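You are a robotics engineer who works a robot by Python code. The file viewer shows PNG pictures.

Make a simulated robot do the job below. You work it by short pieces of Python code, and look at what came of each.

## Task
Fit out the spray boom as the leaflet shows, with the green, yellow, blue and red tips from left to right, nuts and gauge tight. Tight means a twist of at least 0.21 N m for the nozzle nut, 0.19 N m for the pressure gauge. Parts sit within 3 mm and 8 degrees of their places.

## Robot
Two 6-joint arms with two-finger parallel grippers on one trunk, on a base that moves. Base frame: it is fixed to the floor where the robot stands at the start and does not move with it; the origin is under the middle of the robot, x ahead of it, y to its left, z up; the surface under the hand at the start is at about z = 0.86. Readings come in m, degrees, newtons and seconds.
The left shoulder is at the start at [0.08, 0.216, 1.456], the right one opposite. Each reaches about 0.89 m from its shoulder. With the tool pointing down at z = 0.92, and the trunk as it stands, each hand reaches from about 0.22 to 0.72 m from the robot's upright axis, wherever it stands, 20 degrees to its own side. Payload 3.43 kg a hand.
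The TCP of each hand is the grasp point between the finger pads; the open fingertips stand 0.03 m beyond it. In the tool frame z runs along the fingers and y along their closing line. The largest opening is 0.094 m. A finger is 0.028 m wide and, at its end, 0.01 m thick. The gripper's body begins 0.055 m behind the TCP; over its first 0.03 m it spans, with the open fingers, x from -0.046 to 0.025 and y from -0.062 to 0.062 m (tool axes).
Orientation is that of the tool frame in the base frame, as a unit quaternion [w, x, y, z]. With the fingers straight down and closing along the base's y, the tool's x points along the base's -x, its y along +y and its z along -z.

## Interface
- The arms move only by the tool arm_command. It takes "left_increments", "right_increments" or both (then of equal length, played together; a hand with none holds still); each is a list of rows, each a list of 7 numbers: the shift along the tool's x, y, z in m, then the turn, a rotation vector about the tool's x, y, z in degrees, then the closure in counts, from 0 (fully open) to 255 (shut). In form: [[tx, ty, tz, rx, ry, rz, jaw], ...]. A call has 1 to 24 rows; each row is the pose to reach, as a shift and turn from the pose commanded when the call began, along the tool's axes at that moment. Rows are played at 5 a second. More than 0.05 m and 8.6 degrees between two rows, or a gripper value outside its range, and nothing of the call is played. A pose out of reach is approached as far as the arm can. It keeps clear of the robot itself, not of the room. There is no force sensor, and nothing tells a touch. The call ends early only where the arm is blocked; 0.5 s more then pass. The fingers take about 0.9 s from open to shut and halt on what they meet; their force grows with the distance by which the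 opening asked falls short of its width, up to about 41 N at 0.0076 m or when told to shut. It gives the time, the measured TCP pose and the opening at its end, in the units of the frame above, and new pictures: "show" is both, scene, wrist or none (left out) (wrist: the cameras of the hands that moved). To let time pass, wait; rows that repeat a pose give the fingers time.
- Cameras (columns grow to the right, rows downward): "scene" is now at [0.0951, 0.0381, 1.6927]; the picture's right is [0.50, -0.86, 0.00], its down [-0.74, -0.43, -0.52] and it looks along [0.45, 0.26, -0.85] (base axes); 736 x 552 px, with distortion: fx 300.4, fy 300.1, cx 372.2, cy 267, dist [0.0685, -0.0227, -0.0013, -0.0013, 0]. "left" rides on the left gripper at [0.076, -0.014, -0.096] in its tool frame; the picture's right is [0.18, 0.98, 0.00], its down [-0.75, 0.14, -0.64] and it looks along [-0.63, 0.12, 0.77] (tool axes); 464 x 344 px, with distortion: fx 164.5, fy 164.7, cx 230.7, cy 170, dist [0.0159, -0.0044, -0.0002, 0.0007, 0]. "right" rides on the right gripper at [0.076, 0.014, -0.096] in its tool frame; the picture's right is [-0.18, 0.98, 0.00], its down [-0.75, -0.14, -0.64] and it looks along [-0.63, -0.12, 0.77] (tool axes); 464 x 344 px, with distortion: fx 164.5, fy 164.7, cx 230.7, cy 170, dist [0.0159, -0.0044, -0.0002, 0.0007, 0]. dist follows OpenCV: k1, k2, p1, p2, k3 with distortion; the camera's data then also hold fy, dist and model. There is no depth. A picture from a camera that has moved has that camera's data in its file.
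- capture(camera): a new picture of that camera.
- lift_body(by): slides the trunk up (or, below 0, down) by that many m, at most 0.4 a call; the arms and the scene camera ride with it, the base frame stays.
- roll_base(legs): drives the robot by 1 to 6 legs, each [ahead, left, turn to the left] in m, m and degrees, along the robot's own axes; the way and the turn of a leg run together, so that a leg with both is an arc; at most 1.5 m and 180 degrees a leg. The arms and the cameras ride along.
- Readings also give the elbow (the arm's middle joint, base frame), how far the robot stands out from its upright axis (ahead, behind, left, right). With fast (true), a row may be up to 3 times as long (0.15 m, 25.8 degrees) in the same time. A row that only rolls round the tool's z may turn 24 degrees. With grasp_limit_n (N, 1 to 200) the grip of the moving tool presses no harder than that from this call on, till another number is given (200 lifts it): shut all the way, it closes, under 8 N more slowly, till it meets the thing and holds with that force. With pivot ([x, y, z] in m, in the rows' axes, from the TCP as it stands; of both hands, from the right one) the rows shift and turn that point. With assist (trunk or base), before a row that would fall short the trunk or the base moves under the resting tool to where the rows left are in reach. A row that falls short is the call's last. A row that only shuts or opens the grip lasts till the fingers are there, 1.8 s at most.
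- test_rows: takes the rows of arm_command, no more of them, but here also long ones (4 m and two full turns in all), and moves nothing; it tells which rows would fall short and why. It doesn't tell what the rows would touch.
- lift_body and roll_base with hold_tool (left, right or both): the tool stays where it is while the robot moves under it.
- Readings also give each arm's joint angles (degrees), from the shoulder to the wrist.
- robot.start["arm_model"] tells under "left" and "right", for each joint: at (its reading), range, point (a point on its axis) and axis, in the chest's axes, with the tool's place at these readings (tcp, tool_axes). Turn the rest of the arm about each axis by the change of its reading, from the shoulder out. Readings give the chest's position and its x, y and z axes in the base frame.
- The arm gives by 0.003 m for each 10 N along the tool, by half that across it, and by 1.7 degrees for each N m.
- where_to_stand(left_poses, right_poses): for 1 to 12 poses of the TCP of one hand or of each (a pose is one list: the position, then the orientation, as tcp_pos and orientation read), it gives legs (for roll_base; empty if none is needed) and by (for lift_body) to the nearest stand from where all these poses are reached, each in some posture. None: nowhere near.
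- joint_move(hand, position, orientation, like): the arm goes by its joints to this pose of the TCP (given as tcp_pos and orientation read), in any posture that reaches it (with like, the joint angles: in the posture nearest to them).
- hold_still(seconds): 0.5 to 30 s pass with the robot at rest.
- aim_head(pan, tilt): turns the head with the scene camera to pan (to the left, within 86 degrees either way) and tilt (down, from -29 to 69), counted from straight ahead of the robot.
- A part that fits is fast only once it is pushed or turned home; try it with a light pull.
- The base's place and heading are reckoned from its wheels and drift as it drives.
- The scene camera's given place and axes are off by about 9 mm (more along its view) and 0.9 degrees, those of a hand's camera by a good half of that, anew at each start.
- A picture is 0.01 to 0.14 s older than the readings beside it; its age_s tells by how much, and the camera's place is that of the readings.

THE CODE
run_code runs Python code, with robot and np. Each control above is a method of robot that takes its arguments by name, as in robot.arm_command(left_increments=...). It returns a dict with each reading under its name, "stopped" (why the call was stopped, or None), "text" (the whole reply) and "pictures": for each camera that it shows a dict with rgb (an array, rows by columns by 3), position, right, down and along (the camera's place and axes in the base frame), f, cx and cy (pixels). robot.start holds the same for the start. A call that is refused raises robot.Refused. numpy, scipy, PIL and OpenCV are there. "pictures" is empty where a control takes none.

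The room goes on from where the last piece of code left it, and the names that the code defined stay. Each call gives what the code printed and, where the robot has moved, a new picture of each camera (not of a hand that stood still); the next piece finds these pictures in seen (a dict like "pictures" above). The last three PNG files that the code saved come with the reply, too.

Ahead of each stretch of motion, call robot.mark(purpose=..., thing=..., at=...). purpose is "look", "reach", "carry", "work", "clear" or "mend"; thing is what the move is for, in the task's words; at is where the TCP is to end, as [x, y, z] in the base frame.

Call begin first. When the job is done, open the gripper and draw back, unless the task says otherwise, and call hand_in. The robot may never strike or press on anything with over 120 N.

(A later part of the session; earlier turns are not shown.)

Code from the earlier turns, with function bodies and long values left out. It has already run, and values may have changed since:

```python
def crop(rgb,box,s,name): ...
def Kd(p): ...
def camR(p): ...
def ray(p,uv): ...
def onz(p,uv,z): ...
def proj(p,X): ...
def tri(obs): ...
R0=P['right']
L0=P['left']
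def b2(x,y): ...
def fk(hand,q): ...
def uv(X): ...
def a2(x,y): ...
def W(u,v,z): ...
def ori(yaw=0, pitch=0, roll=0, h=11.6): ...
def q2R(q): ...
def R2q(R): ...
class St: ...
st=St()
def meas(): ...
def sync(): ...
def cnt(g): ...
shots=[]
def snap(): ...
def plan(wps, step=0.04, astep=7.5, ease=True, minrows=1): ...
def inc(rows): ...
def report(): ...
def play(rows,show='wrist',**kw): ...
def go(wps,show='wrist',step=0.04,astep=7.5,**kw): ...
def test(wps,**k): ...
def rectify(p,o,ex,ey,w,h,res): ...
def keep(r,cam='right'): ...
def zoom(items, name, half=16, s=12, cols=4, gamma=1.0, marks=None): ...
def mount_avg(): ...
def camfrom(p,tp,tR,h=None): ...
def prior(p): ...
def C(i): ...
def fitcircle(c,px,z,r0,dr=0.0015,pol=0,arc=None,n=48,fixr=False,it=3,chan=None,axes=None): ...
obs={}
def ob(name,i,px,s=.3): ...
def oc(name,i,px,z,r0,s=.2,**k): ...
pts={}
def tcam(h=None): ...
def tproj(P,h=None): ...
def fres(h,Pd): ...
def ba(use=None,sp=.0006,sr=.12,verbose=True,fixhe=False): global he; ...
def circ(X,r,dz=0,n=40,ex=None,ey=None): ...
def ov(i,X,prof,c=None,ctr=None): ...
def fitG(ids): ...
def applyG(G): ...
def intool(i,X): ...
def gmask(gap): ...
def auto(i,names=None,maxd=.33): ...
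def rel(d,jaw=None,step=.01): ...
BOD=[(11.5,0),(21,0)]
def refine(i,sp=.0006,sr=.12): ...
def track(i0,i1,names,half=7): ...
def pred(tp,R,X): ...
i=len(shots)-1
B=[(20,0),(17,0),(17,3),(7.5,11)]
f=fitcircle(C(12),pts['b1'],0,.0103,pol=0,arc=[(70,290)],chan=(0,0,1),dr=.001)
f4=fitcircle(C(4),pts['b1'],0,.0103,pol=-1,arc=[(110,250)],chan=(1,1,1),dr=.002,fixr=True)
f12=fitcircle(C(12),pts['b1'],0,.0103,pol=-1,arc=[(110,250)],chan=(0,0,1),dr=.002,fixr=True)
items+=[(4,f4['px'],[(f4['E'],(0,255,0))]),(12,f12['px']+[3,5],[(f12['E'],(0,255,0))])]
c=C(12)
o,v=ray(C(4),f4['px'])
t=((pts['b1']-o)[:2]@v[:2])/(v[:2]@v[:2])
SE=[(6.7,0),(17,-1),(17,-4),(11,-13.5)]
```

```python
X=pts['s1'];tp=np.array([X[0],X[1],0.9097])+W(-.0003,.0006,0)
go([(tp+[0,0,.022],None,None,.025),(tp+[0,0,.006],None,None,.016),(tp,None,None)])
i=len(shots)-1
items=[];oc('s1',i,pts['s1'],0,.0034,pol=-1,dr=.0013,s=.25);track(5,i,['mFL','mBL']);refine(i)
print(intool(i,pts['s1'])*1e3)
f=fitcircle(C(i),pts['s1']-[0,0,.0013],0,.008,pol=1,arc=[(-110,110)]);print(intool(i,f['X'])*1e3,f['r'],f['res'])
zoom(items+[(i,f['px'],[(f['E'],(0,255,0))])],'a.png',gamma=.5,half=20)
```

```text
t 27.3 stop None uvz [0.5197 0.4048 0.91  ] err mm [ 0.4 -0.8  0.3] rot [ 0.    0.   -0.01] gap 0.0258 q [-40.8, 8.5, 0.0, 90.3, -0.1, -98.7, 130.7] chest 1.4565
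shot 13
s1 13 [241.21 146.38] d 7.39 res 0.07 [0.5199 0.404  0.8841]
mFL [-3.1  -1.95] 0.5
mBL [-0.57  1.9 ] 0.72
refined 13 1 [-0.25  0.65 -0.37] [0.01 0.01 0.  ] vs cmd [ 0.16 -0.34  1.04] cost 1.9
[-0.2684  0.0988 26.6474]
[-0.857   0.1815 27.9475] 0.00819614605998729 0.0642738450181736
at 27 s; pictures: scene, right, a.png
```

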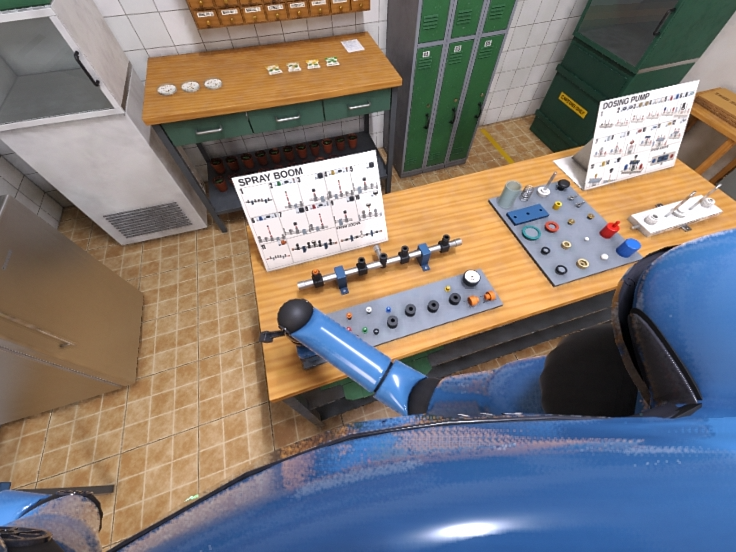

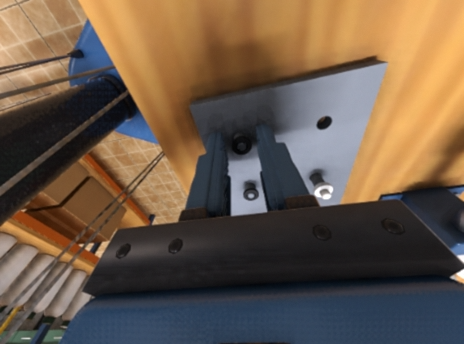

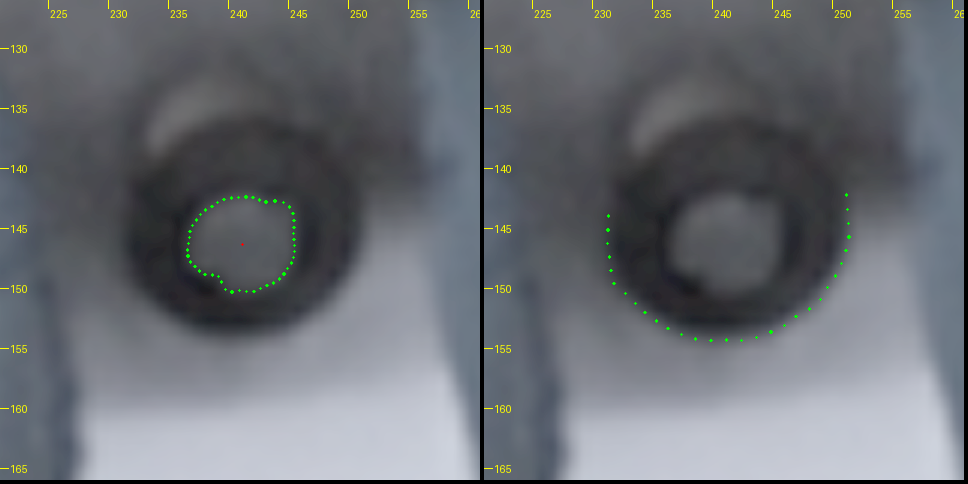

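```python
go([(None,None,255)],grasp_limit_n=10,show=None)
items=[];auto(13,['s2','wh1']);ob('mh1',13,fitcircle(C(13),pts['mh1'],0,.0055,pol=1)['px'])
R=ori(-90);tp=pts['b1']+W(-.0006,.001,0);tp[2]=1.012
robot.mark(purpose='carry',thing='seal',at=[tp[0],tp[1],.992])
p0=st.p.copy()
go([(p0+[0,0,.008],None,None,.008),(p0+[0,0,.035],None,None),(W(.60,.385,1.0),None,None),(tp+W(-.03,.008,.01),None,None),(tp+[0,0,.005],None,None),(tp,None,None)],step=.035)
i=len(shots)-1
zoom(items+[(13,(191,104)),(13,(386,63)),(i,(240,138))],'a.png',gamma=.5,half=20,s=9,cols=5)
```

```text
t 28.7 stop None uvz [0.5197 0.4045 0.91  ] err mm [ 0.4 -1.1  0.3] rot [ 0.    0.   -0.01] gap 0.0156 q [-40.7, 8.5, 0.0, 90.3, -0.1, -98.7, 130.7] chest 1.4565
s2 13 [-0.12  0.1 ] d 6.56 res 0.12 
t 31.2 stop None uvz [0.7195 0.349  1.0117] err mm [ 0.  -1.1 -0.3] rot [ 0.    0.   -0.01] gap 0.0156 q [-22.6, 34.6, 0.0, 68.8, 0.0, -103.4, 112.5] chest 1.4563
shot 14
at 31 s; pictures: scene, right, a.png
```

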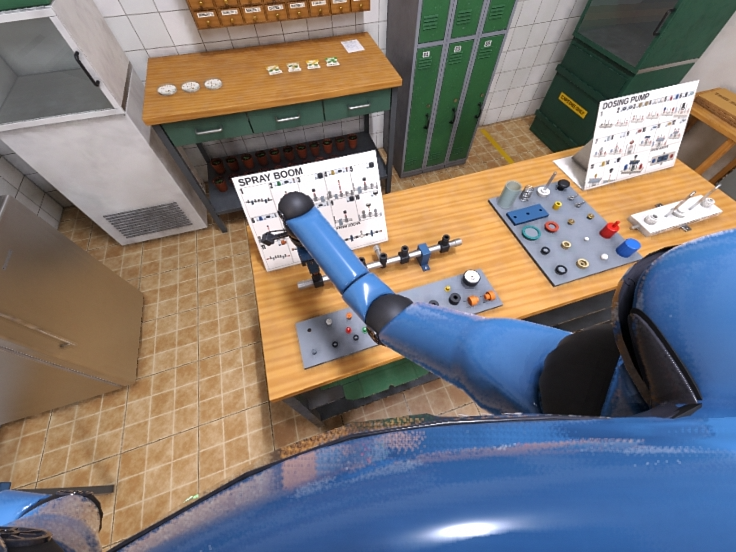

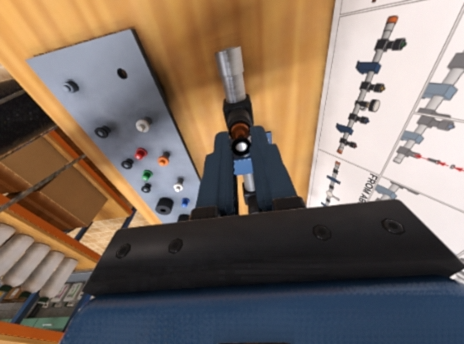

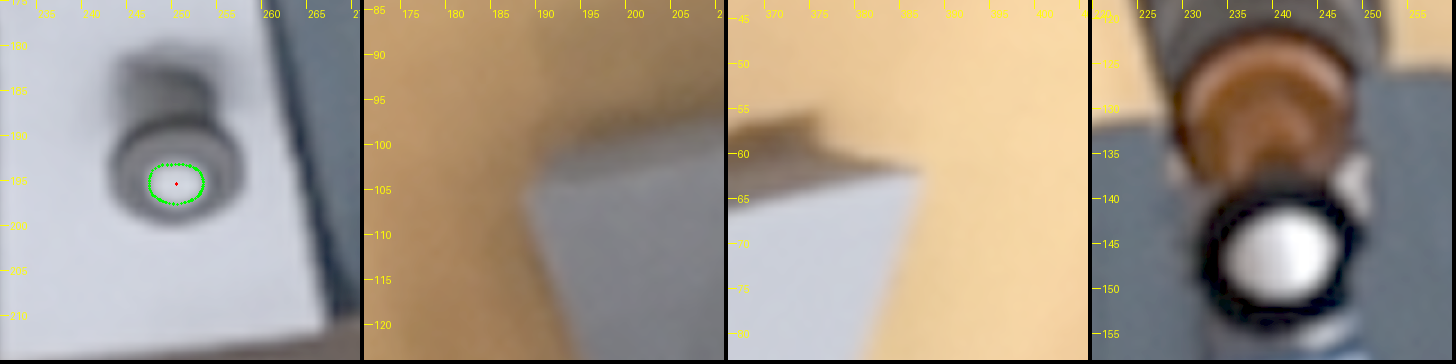

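```python
ob('mFL',13,(188.2,105.0),.4);ob('mBL',13,(387.6,62.1),.4)
track(9,14,['mFL','mBL','mh1','endtop','or2','s2'])
items=[];auto(14,['wh1','wh2'])
ba(verbose=13);refine(14)
def TC(i):
    c=dict(tcam());c['rgb']=shots[i]['rgb'];return c
f=fitcircle(TC(14),(240.7,146.3),.028,.005,pol=-1);print('seal hole',f['X']*1e3,f['r'],f['res'])
print('b1',intool(14,pts['b1'])*1e3)
g=fitcircle(C(14),pts['b1']+[0,0,.001],0,.008,chan=(1,0,-1),pol=-1,arc=[(80,280)]);print('flange',intool(14,g['X'])*1e3,g['r'],uv(g['X']-pts['b1'])*1e3)
zoom([(14,(240,138),[(f['E'],(0,255,0)),(g['E'],(0,255,255))]),ov(14,pts['b1'],[(20.6,0),(16,0.5),(16,4.5),(8,4.5)],ctr=(240,138))],'a.png',gamma=.5,half=20,s=15)
```

```text
mFL [-0.13 -0.6 ] 0.24
mBL [-0.58  0.35] 0.08
mh1 [-0.26  0.26] 0.06
endtop [-1.01  0.05] 0.07
or2 [-0.62 -0.34] 0.27
s2 [-0.36 -0.13] 0.16
wh1 14 [-0.39  0.07] d 16.55 res 0.14 
wh2 14 [-0.41  0.28] d 16.3 res 0.14 
cost 79.9 dof 151 he mm [-5.57 -8.97  7.57] [0.45 0.37 0.63] deg [ 0.08  0.08 -0.02] [0.12 0.14 0.11] F [0.0135 0.0009 0.0299]
shot 13 [-0.19  0.14 -0.28] [ 0.02 -0.03 -0.02] vs cmd [ 0.2 -0.9  1.1] s1(-0.2,0.0) s2(0.0,-0.1) mFL(0.5,-0.0) mBL(0.2,-0.1) mh1(-0.1,0.1)
shot 14 [ 0.38 -0.12  0.19] [-0.02  0.    0.07] vs cmd [ 0.6 -0.3 -0. ] wh1(0.0,-0.0) or2(0.0,0.1) wh2(-0.1,-0.1) s2(-0.0,0.1) mFL(0.0,0.3) mBL(0.1,-0.1) mh1(-0.1,-0.2) endtop(0.1,0.0)
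wh1 [0.5888 0.3464 0.8911] [0.34 0.41 0.83]
or2 [0.59   0.287  0.8903] [0.41 0.52 0.91]
s1 [0.5196 0.4048 0.8849] [0.37 0.42 0.85]
wh2 [0.5908 0.2267 0.8912] [0.53 0.87 1.23]
s2 [0.5209 0.3453 0.8854] [0.41 0.5  0.91]
mFL [0.4848 0.4392 0.8696] [0.59 0.48 1.04]
mBL [0.6204 0.4418 0.8724] [0.31 0.33 0.77]
mh1 [0.5877 0.4062 0.8716] [0.32 0.35 0.8 ]
endtop [0.7313 0.4087 0.9034] [ 0.78  0.87 17.61]
refined 14 8 [ 0.39 -0.12  0.19] [-0.02  0.    0.08] vs cmd [ 0.56 -0.34 -0.02] cost 3.7
seal hole [-1.2591 -0.1647 28.    ] 0.00415189191894421 0.0935015581405147
b1 [-0.7135 -0.3484 55.7197]
flange [-1.2799 -0.1168 54.7197] 0.00863054508336636 [ 0.2324 -0.5662  1.    ]
at 31 s; pictures: a.png
```

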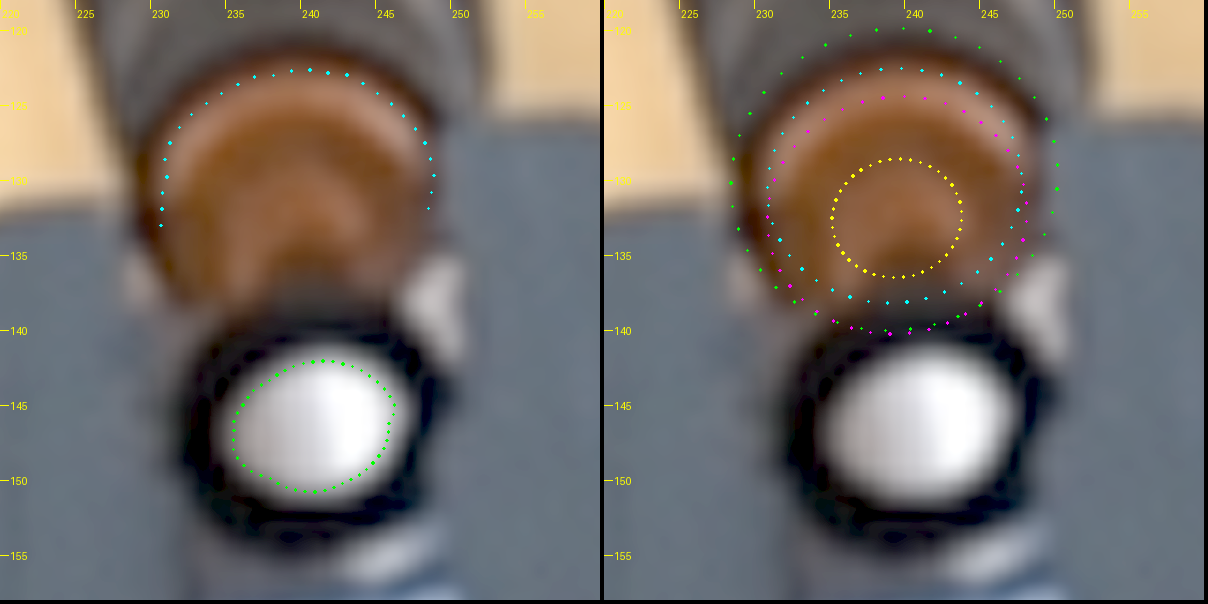

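```python
go([rel([0,0,13],step=.007),rel([0,0,21],step=.003)])
i=len(shots)-1
zoom([(14,(240,140)),(i,(240,140))],'a.png',gamma=.5,half=20,s=15)
```

```text
t 32.4 stop None uvz [0.7189 0.3481 0.9922] err mm [-0.6 -2.   1.2] rot [-0.16 -0.02 -0.01] gap 0.0156 q [-22.6, 34.2, 0.0, 66.0, -0.1, -100.1, 112.5] chest 1.4562
shot 15
at 32 s; pictures: scene, right, a.png
```

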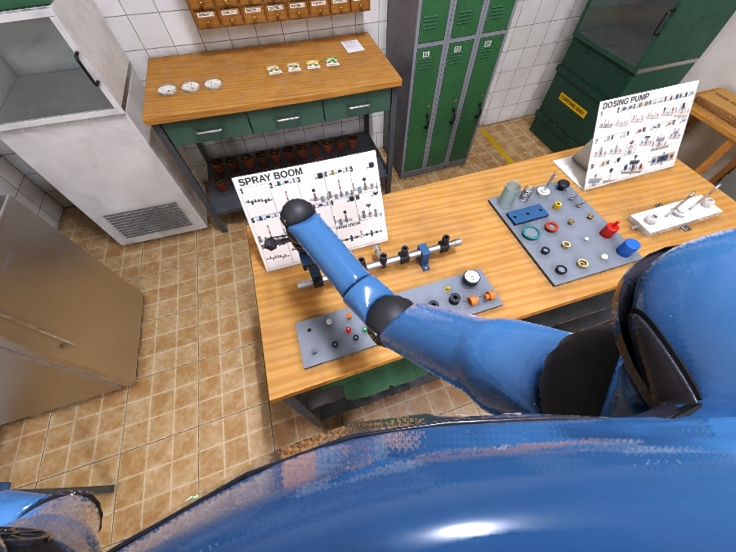

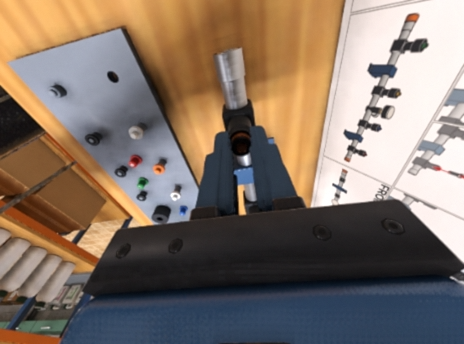

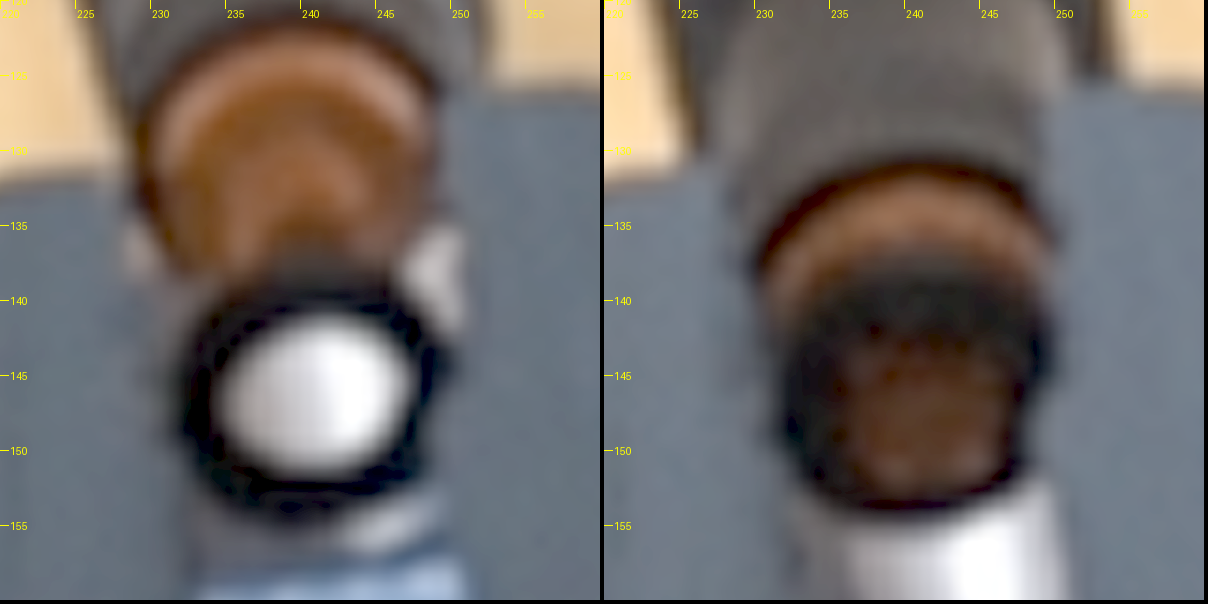

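```python
robot.mark(purpose='clear',thing='seal',at=(st.p+[0,0,.03]).tolist())
go([(None,None,cnt(.024)),rel([0,0,0]),rel([0,0,-30],step=.015)])
i=len(shots)-1
TIP=[(16,-17),(16,-14.5),(11.5,-14.5),(11.5,-3),(6,0)]
pts['red']=tri([(C(3),(144.5,97.0)),(C(7),(141.3,149.3))])[0];ob('red',3,(144.5,97.0),.4);print(uv(pts['red']))
zoom([(i,(240,130)),ov(3,pts['green'],TIP),ov(3,pts['red'],TIP),ov(3,pts['blue'],TIP),ov(2,pts['blue'],TIP),ov(15,pts['green'],TIP),ov(15,pts['red'],TIP),(R0,(321,107))],'a.png',gamma=.6)
```

```text
t 34.0 stop None uvz [0.7196 0.349  1.0223] err mm [ 0.1 -1.   1.3] rot [-0.16 -0.02 -0.01] gap 0.0237 q [-22.6, 34.6, 0.0, 70.6, -0.1, -105.1, 112.5] chest 1.4562
shot 16
[0.5525 0.2993 0.8882]
at 34 s; pictures: scene, right, a.png
```

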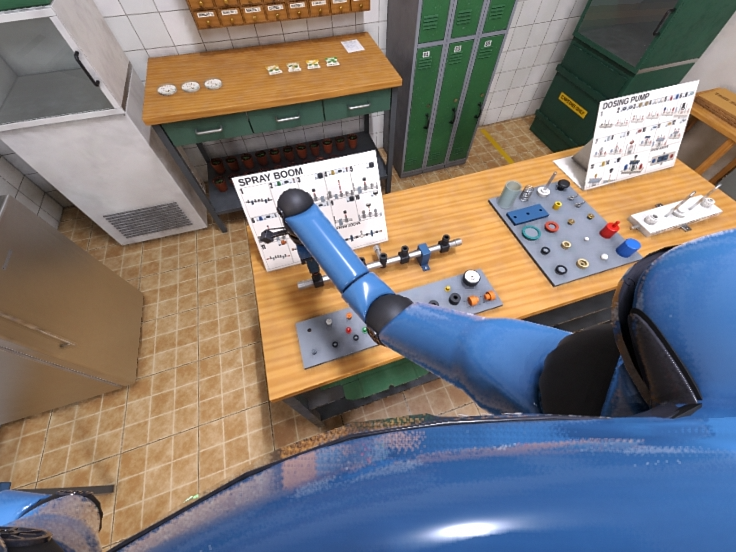

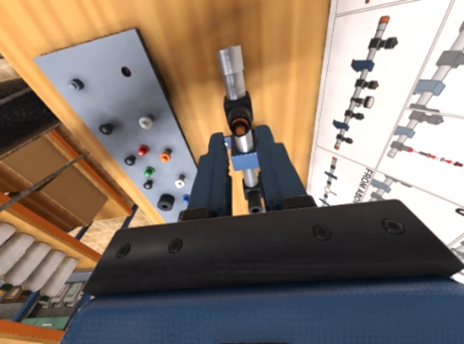

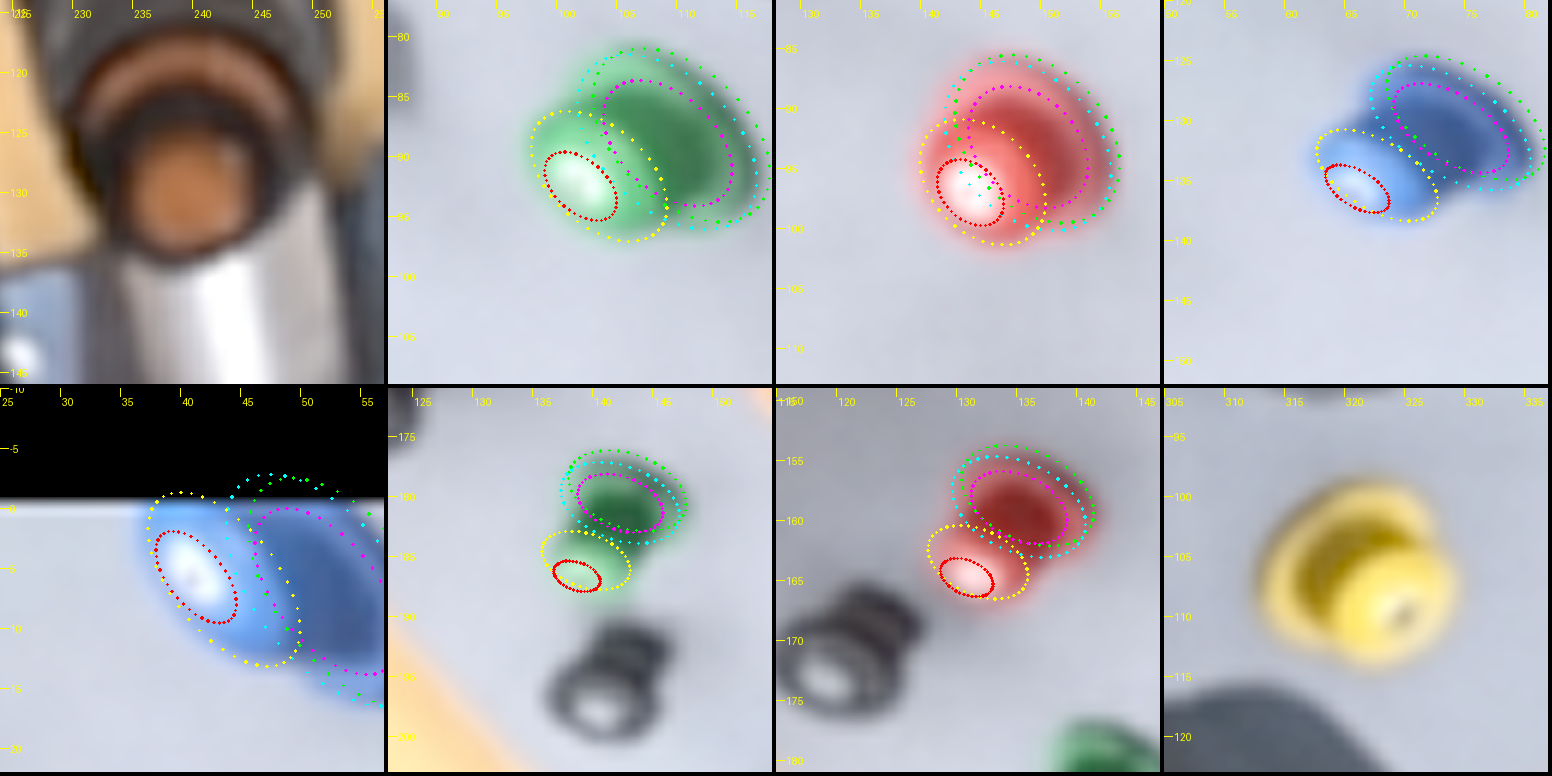

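```python
X=pts['green'];tp=np.array([X[0],X[1],0.9075])+W(-.0003,.0008,0)
robot.mark(purpose='reach',thing='green tip',at=tp.tolist())
go([(W(.665,.32,1.015),None,None),(W(.58,.275,.97),None,None),(tp+[0,0,.035],None,None),(tp+[0,0,.022],None,None)],step=.035)
i=len(shots)-1
zoom([ov(i,pts['green'],TIP),ov(i,pts['red'],TIP),ov(i,pts['b1'],[(20.6,0),(16,4.5),(16,6.5)]),ov(i,pts['b2'],BOD)],'a.png',gamma=.6)
items=[];auto(i);zoom(items,'b.png',gamma=.7,s=9,cols=5)
```

```text
t 36.3 stop None uvz [0.5391 0.256  0.9297] err mm [-0.2 -0.   0.2] rot [-0.07 -0.09 -0.01] gap 0.0237 q [-19.8, -0.5, 0.0, 104.6, -0.1, -104.0, 109.7] chest 1.4561
shot 17
or2 17 [1.   0.67] d 16.86 res 0.21 
s3 17 [0.23 3.02] d 7.04 res 0.06
at 36 s; pictures: scene, right, a.png, b.png
```

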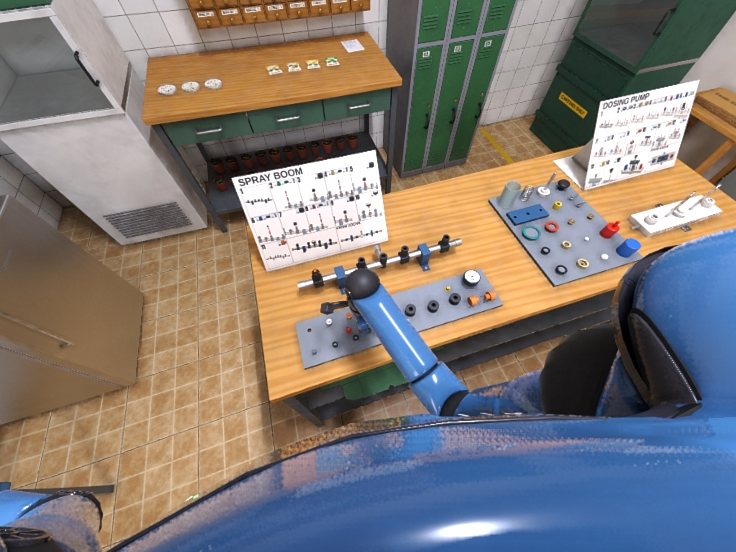

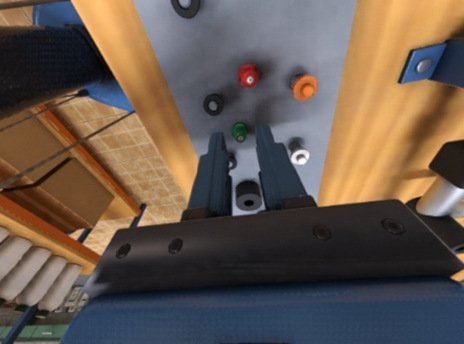

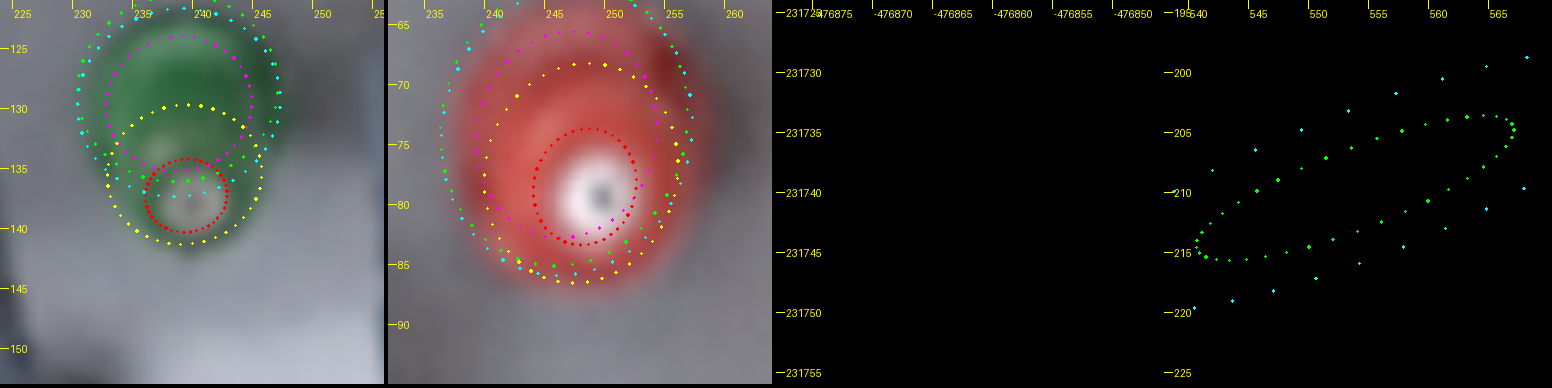

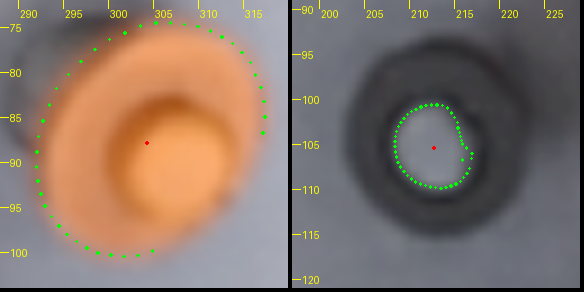

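```python
ob('green',17,(240.1,138.0),.25);ob('red',17,(249.8,79.4),.25)
items=[];oc('sc1',17,pts['sc1'],0,.0042,s=.4,chan=(1,0,-1),pol=-1);oc('wh2',17,pts['wh2'],0,.0083,pol=-1,arc=[(45,200)],s=.4,fixr=True)
oc('nut1',17,(249,203.5),.897,.0065,pol=1)
ba(verbose=17)
d=intool(17,pts['green'])*1e3;print(d)
zoom(items,'a.png',gamma=.7,s=9,cols=5)
```

```text
sc1 17 [422.51  65.24] d 11.0 res 0.28 [0.6879 0.2782 0.8658]
wh2 17 [299.48 156.78] d 16.6 res 0.05 [0.592  0.2261 0.8912]
nut1 17 [248.51 202.71] d 10.97 res 0.08 [0.5375 0.1748 0.897 ]
cost 85.3 dof 163 he mm [-5.56 -9.15  7.64] [0.42 0.33 0.62] deg [ 0.03  0.06 -0.07] [0.11 0.13 0.1 ] F [0.0134 0.0008 0.0299]
shot 17 [-0.39  0.31 -0.26] [-0.   -0.01 -0.04] vs cmd [ 0.5 -0.2  0.4] or2(-0.0,-0.1) sc1(0.1,0.3) wh2(-0.1,-0.1) s3(-0.0,0.0) green(0.1,-0.1) red(-0.1,-0.0)
or2 [0.5902 0.2869 0.8902] [0.33 0.41 0.83]
sc1 [0.6868 0.2785 0.8665] [0.52 0.53 0.97]
wh2 [0.5913 0.2269 0.8916] [0.43 0.66 1.01]
s3 [0.5225 0.2856 0.8855] [0.41 0.78 1.68]
green [0.5397 0.255  0.8885] [0.42 0.78 1.3 ]
red [0.553  0.299  0.8881] [0.37 0.47 1.17]
[-0.8402 -0.1617 41.4244]
at 36 s; pictures: a.png
```

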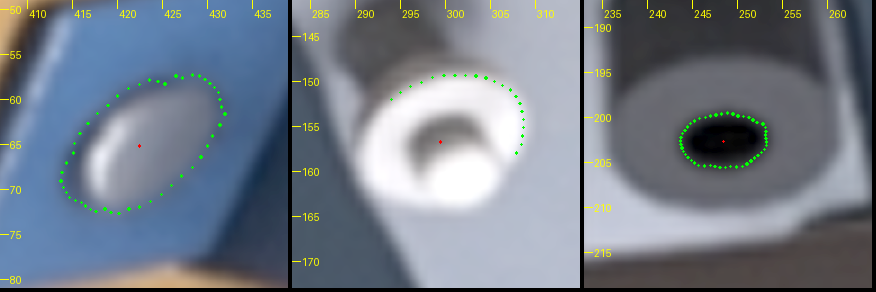

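```python
go([rel([-.6,-.1,16],step=.016),rel([-.6,-.1,22.3]),(None,None,None),(None,None,255)],grasp_limit_n=10)
i=len(shots)-1
items=[];auto(i,['or2','s3','wh2']);track(17,i,['red']);refine(i);print(intool(i,pts['green'])*1e3)
zoom([ov(i,pts['green'],TIP),(i,(241,146))],'a.png',gamma=.5,half=20,s=15)
```

```text
t 38.5 stop None uvz [0.5401 0.2536 0.9082] err mm [ 0.9 -1.9  1. ] rot [-0.07 -0.09 -0.01] gap 0.0111 q [-19.7, -0.7, 0.0, 100.9, -0.1, -100.2, 109.6] chest 1.4568
shot 18
or2 18 [-1.03  0.5 ] d 17.07 res 0.25 
s3 18 [-0.81  0.07] d 6.73 res 0.09 
red [-0.56  0.16] 0.24
refined 18 3 [0.46 0.06 0.09] [ 0.   -0.01  0.05] vs cmd [ 0.87 -0.26  1.53] cost 2.3
[-0.209  -0.4018 20.2348]
at 39 s; pictures: scene, right, a.png
```

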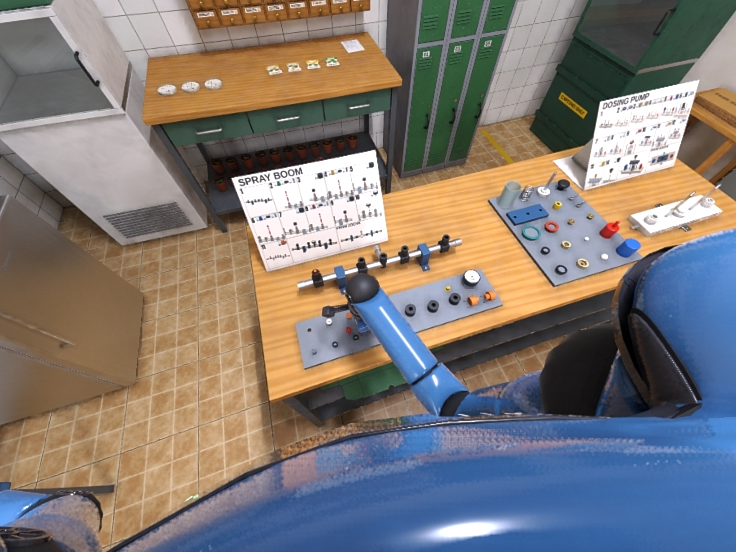

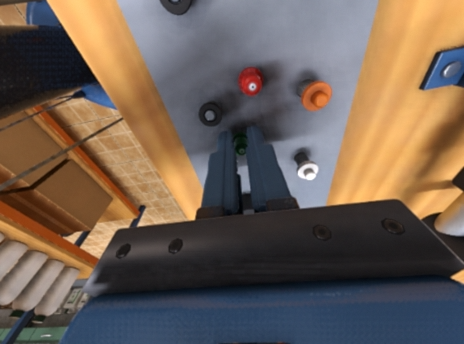

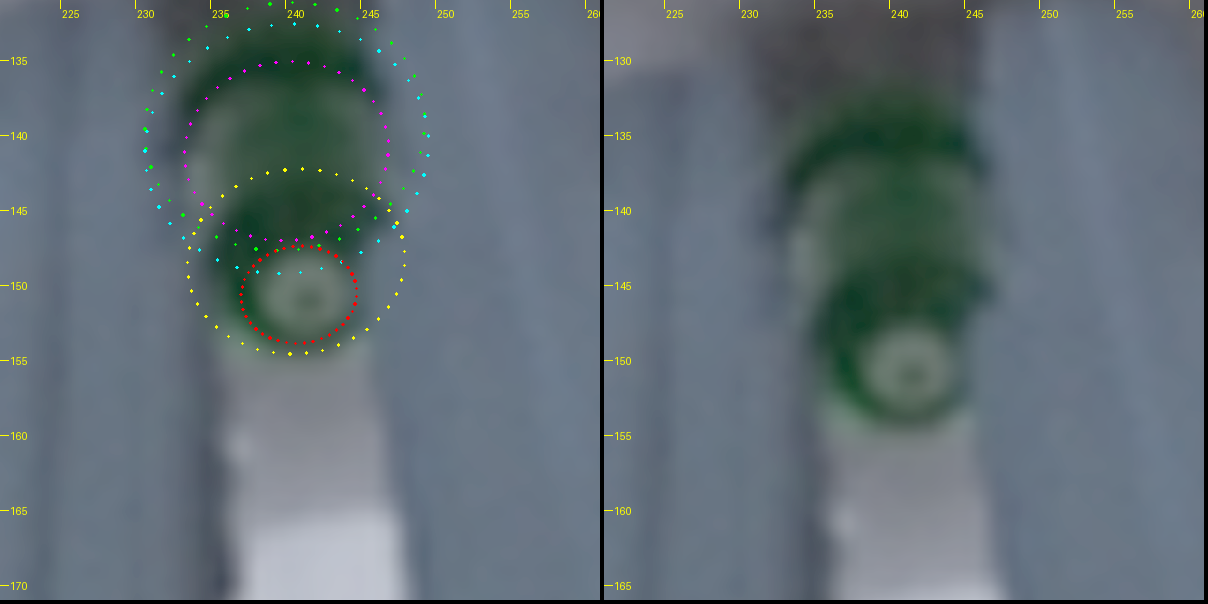

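```python
print(onz(TC(18),(241.5,151.0),.0202)*1e3)
tp=pts['b1']+W(-.0006,.001,0);tp[2]=1.011
robot.mark(purpose='carry',thing='green tip',at=[tp[0],tp[1],.999])
p0=st.p.copy()
go([(p0+[0,0,.012],None,None,.012),(p0+[0,0,.045],None,None),(W(.61,.29,1.01),None,None),(tp+W(-.025,-.012,.012),None,None),(tp+[0,0,.005],None,None),(tp,None,None)],step=.035)
i=len(shots)-1
track(14,i,['mFL','mBL','mh1','endtop','or2','s2','wh1','wh2']);refine(i)
print('b1',intool(i,pts['b1'])*1e3)
g=fitcircle(C(i),pts['b1']+[0,0,.001],0,.008,chan=(1,0,-1),pol=-1,arc=[(90,270)]);print('flange',intool(i,g['X'])*1e3,g['r'],uv(g['X']-pts['b1'])*1e3)
zoom([(i,(240,138),[(g['E'],(0,255,255))]),ov(i,pts['b1'],[(20.6,0),(16,0.5),(16,4.5),(16,6.5)],ctr=(240,138))],'a.png',gamma=.5,half=20,s=15)
```

```text
[-0.5474  0.008  20.2   ]
t 41.0 stop None uvz [0.7195 0.3484 1.0118] err mm [ 0.4 -1.7  0.8] rot [-0.07 -0.09 -0.01] gap 0.011 q [-22.6, 34.6, 0.0, 68.8, -0.1, -103.5, 112.5] chest 1.4568
shot 19
mFL [ 0.62 -0.37] 0.21
mBL [0.51 0.42] 0.07
mh1 [0.56 0.18] 0.06
endtop [0.2  0.51] 0.08
or2 [ 0.16 -0.24] 0.15
s2 [ 0.36 -0.28] 0.19
wh1 [0.42 0.03] 0.43
wh2 [ 0.15 -0.03] 0.14
refined 19 7 [-0.01  0.36  0.38] [0.   0.05 0.09] vs cmd [ 0.67 -1.12  0.34] cost 4.5
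b1 [ 0.1776  0.0201 54.9742]
flange [-0.336  -0.2815 53.9752] 0.009033911106282285 [-0.2994 -0.5128  1.    ]
at 41 s; pictures: scene, right, a.png
```

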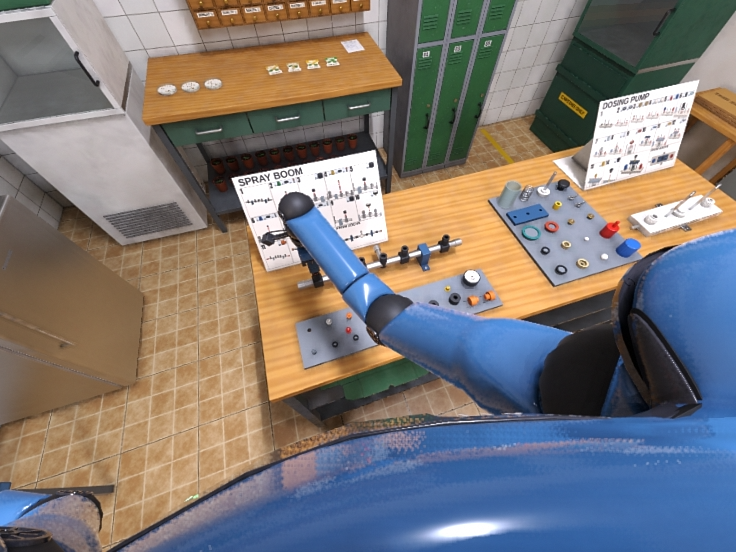

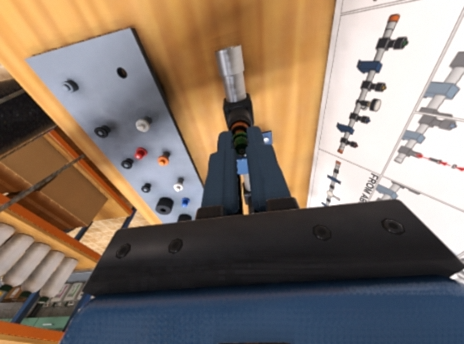

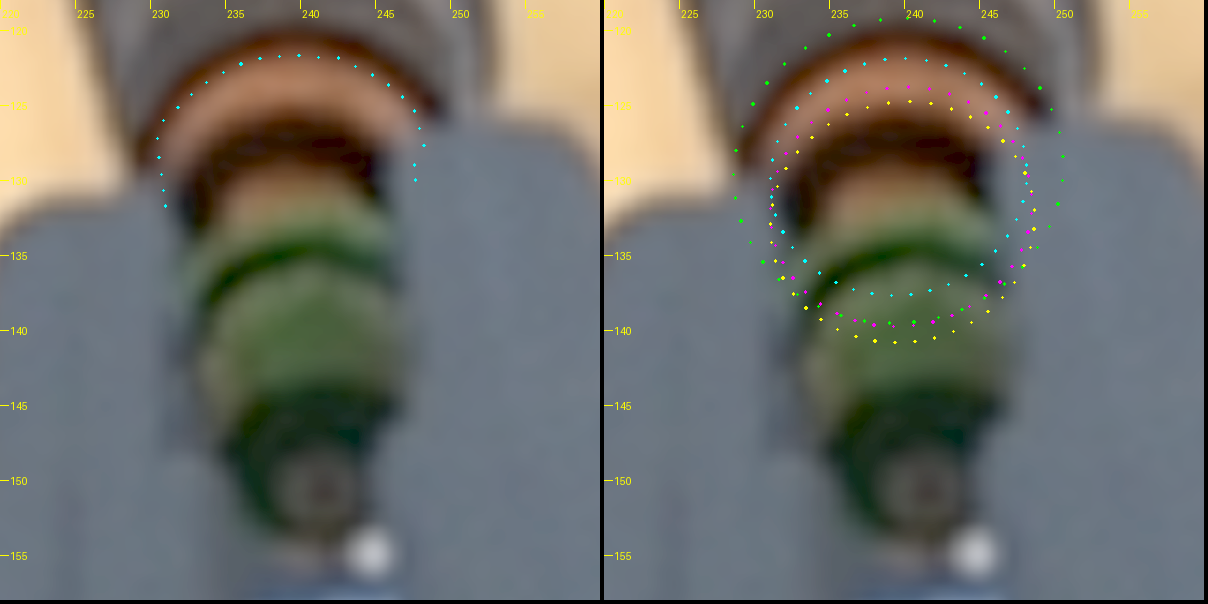

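```python
go([rel([0,-.3,4.5]),rel([0,-.3,11.3],step=.0025)])
i=len(shots)-1
track(15,i,['mFL','mBL','mh1','endtop','or2','s2']);refine(i)
print('b1',intool(i,pts['b1'])*1e3)
zoom([(i-1,(240,138)),(i,(240,138))],'a.png',gamma=.5,half=20,s=15)
```

```text
t 42.1 stop None uvz [0.7183 0.3492 1.0007] err mm [-0.5 -0.9  1. ] rot [-0.14 -0.18 -0.01] gap 0.011 q [-22.7, 34.2, 0.0, 67.7, -0.1, -101.8, 112.6] chest 1.4568
shot 20
mFL [0.61 0.96] 0.36
mBL [0.52 2.29] 0.08
mh1 [0.57 1.67] 0.08
endtop [-0.29  2.63] 0.08
or2 [0.14 0.92] 0.17
s2 [0.34 0.84] 0.21
refined 20 6 [ 0.49  1.66 -0.01] [ 0.03 -0.02  0.12] vs cmd [ 0.83 -0.41  1.75] cost 12.4
b1 [-0.5591 -0.0456 45.0805]
at 42 s; pictures: scene, right, a.png
```

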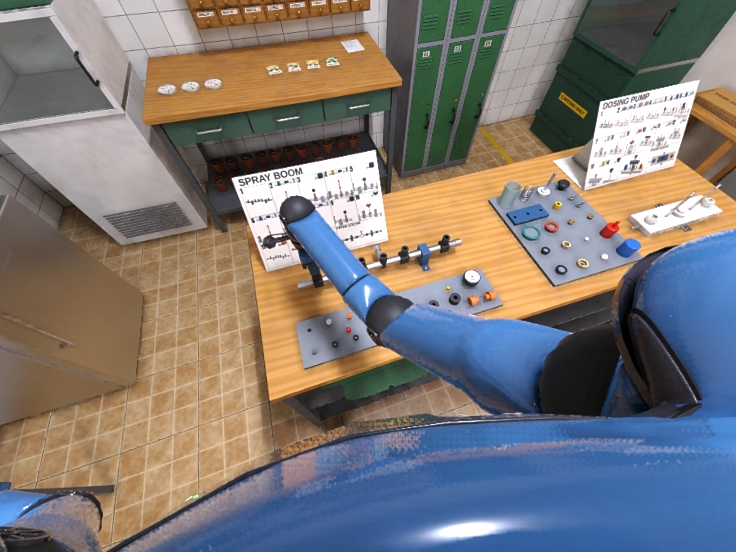

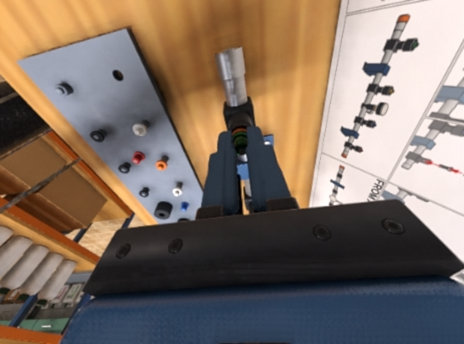

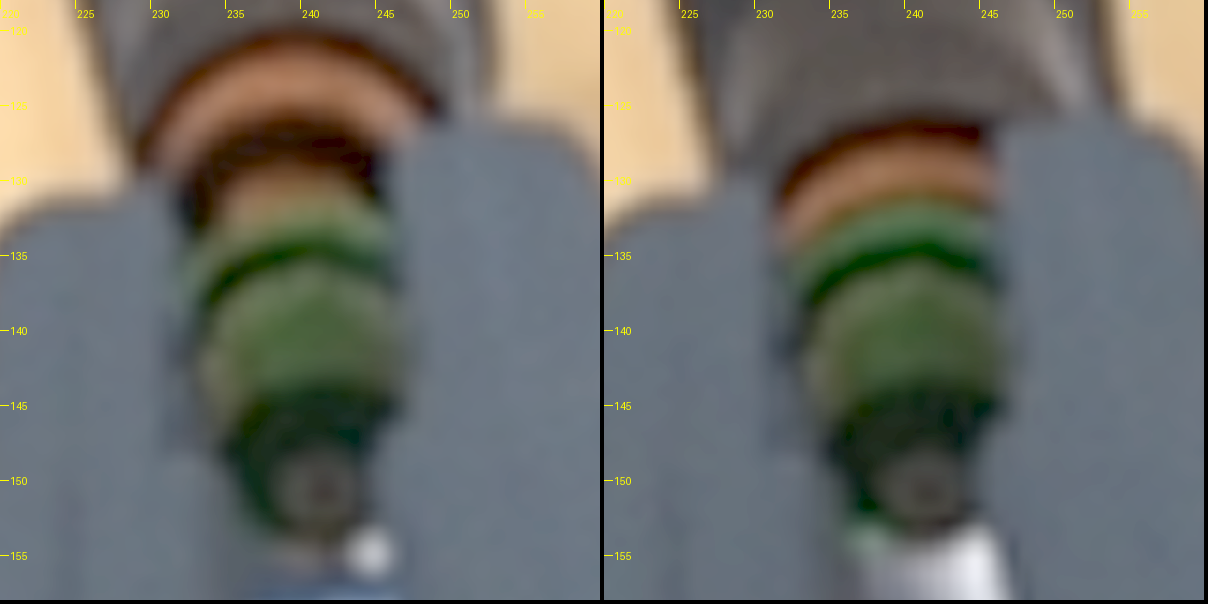

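```python
robot.mark(purpose='clear',thing='green tip',at=(st.p+[0,0,.03]).tolist())
go([(None,None,cnt(.026)),rel([0,0,0]),rel([0,0,-28],step=.014)])
i=len(shots)-1
items=[]
oc('nut1',3,(33.5,105),.897,.006,pol=1);oc('nut1',14,(163,207),.897,.006,pol=1,dr=.002,s=.4)
X,e=tri([(C(k),o[0]) for k,o in obs['nut1'].items()]);print(uv(X),e);pts['nut1']=X
NUT=[(12.5,0),(34,0),(34,-26)]
ST=[(20.6,0),(17.5,0),(16,7.5),(11.5,21.5),(6,24.5)]
zoom([ov(i,pts['b1'],ST,ctr=(240,130))]+[ov(k,X,NUT,ctr=proj(C(k),X-[0,0,.01])[0]) for k in (3,17,14,20)],'a.png',gamma=.6,half=28,s=9,cols=3)
```

```text
t 43.8 stop None uvz [0.7187 0.3482 1.0268] err mm [-0.1 -1.9 -0.9] rot [-0.14 -0.18 -0.01] gap 0.0255 q [-22.7, 34.9, 0.0, 71.3, -0.1, -106.2, 112.6] chest 1.4567
shot 21
nut1 3 [ 33.07 105.18] d 11.46 res 0.09 [0.5369 0.1756 0.897 ]
nut1 14 [162.92 208.88] d 10.7 res 0.14 [0.5421 0.1784 0.897 ]
[0.5372 0.1712 0.8927] [array([ 0.1, -0.6]), array([ 0.5, -0.3]), array([-0. ,  0.7])]
at 44 s; pictures: scene, right, a.png
```

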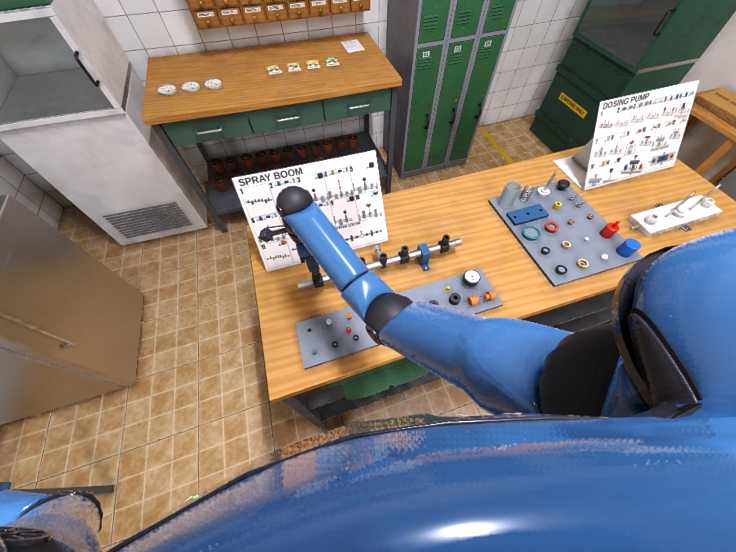

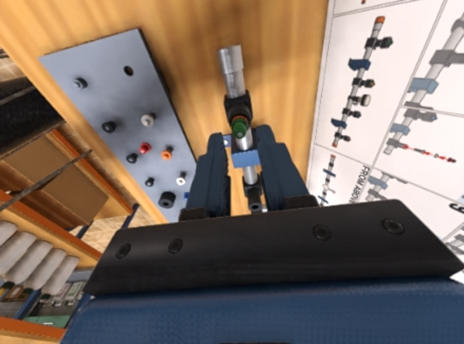

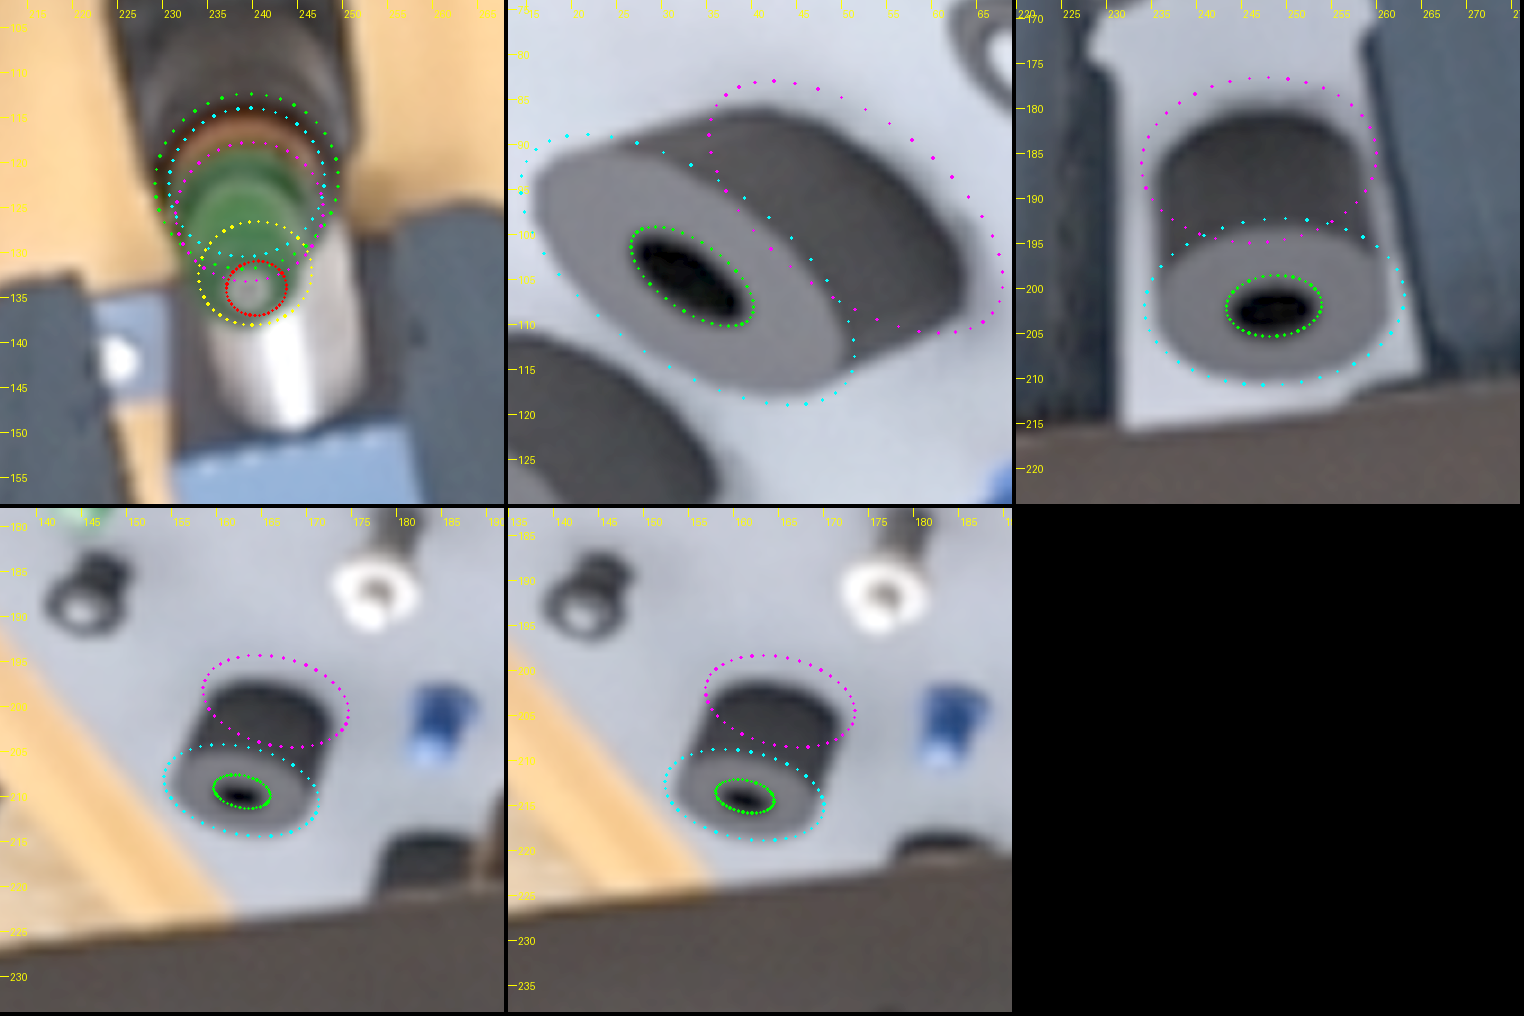

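```python
track(11,21,['mFL','mBL','mh1','endtop','or2','s2']);refine(21)
print('tip top',uv(onz(C(21),(239.3,134.4),pts['b1'][2]+.0245)-pts['b1'])*1e3)
def smooth(wps,step=.035,astep=8,yaw=None,jaw=None,pitch=0,n=None):
    # flowing path through the points, eased at both ends; yaw=(from,to) turns on the way
    from scipy.interpolate import PchipInterpolator
    P_=np.array([st.p]+[np.array(w,float) for w in wps]);s=np.r_[0,np.cumsum(np.linalg.norm(np.diff(P_,axis=0),axis=1))]
    f=PchipInterpolator(s,P_);L=s[-1]
    dy=0 if yaw is None else abs(yaw[1]-yaw[0])
    if n is None: n=int(np.ceil(max(1.3*L/step,1.3*dy/astep,2)))
    t=np.arange(1,n+1)/n;e=.4*t+.6*(t*t*(3-2*t))
    return [(f(L*a),st.R if yaw is None else ori(yaw[0]+(yaw[1]-yaw[0])*a,pitch),st.jaw if jaw is None else st.jaw+(jaw-st.jaw)*min(1,a*1.4)) for a in e]
X=pts['nut1'];tp=np.array([X[0],X[1],0.9075])+W(-.0005,.0005,0)
robot.mark(purpose='reach',thing='nozzle nut',at=tp.tolist())
play(smooth([W(.67,.30,1.022),W(.57,.2,.975),tp+[0,0,.032]],step=.04,yaw=(-90,0),jaw=cnt(.046)))
i=len(shots)-1
NUT=[(12.5,0),(31.5,0),(31.5,-22.5)]
items=[];auto(i)
zoom([ov(i,X,NUT)],'a.png',gamma=.6,half=28,s=12);zoom(items,'b.png',gamma=.7,s=9,cols=5)
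```

```text
mFL [0.82 0.55] 0.27
mBL [0.35 0.58] 0.09
mh1 [0.39 0.32] 0.08
endtop [-0.03  0.57] 0.1
or2 [ 0.35 -0.12] 0.17
s2 [0.69 0.08] 0.13
refined 21 6 [0.08 0.42 0.47] [-0.02  0.04 -0.05] vs cmd [ 0.4  -0.7   0.12] cost 2.8
tip top [-1.0895  0.0393 24.5   ]
t 47.2 stop None uvz [0.5368 0.1698 0.9406] err mm [ 0.1 -1.9  1.1] rot [-0.26  0.32  0.12] gap 0.0455 q [-5.7, -3.4, 0.0, 109.6, 0.3, -106.3, 5.8] chest 1.4568
shot 22
or2 22 [-0.86 -1.06] d 17.17 res 0.45 REJ
wh1 22 [ 0.27 -0.14] d 16.83 res 0.13 
s3 22 [-1.49 -0.76] d 7.14 res 0.06 
s4 22 [-2.16 -0.03] d 6.7 res 0.12
at 47 s; pictures: scene, right, a.png, b.png
```

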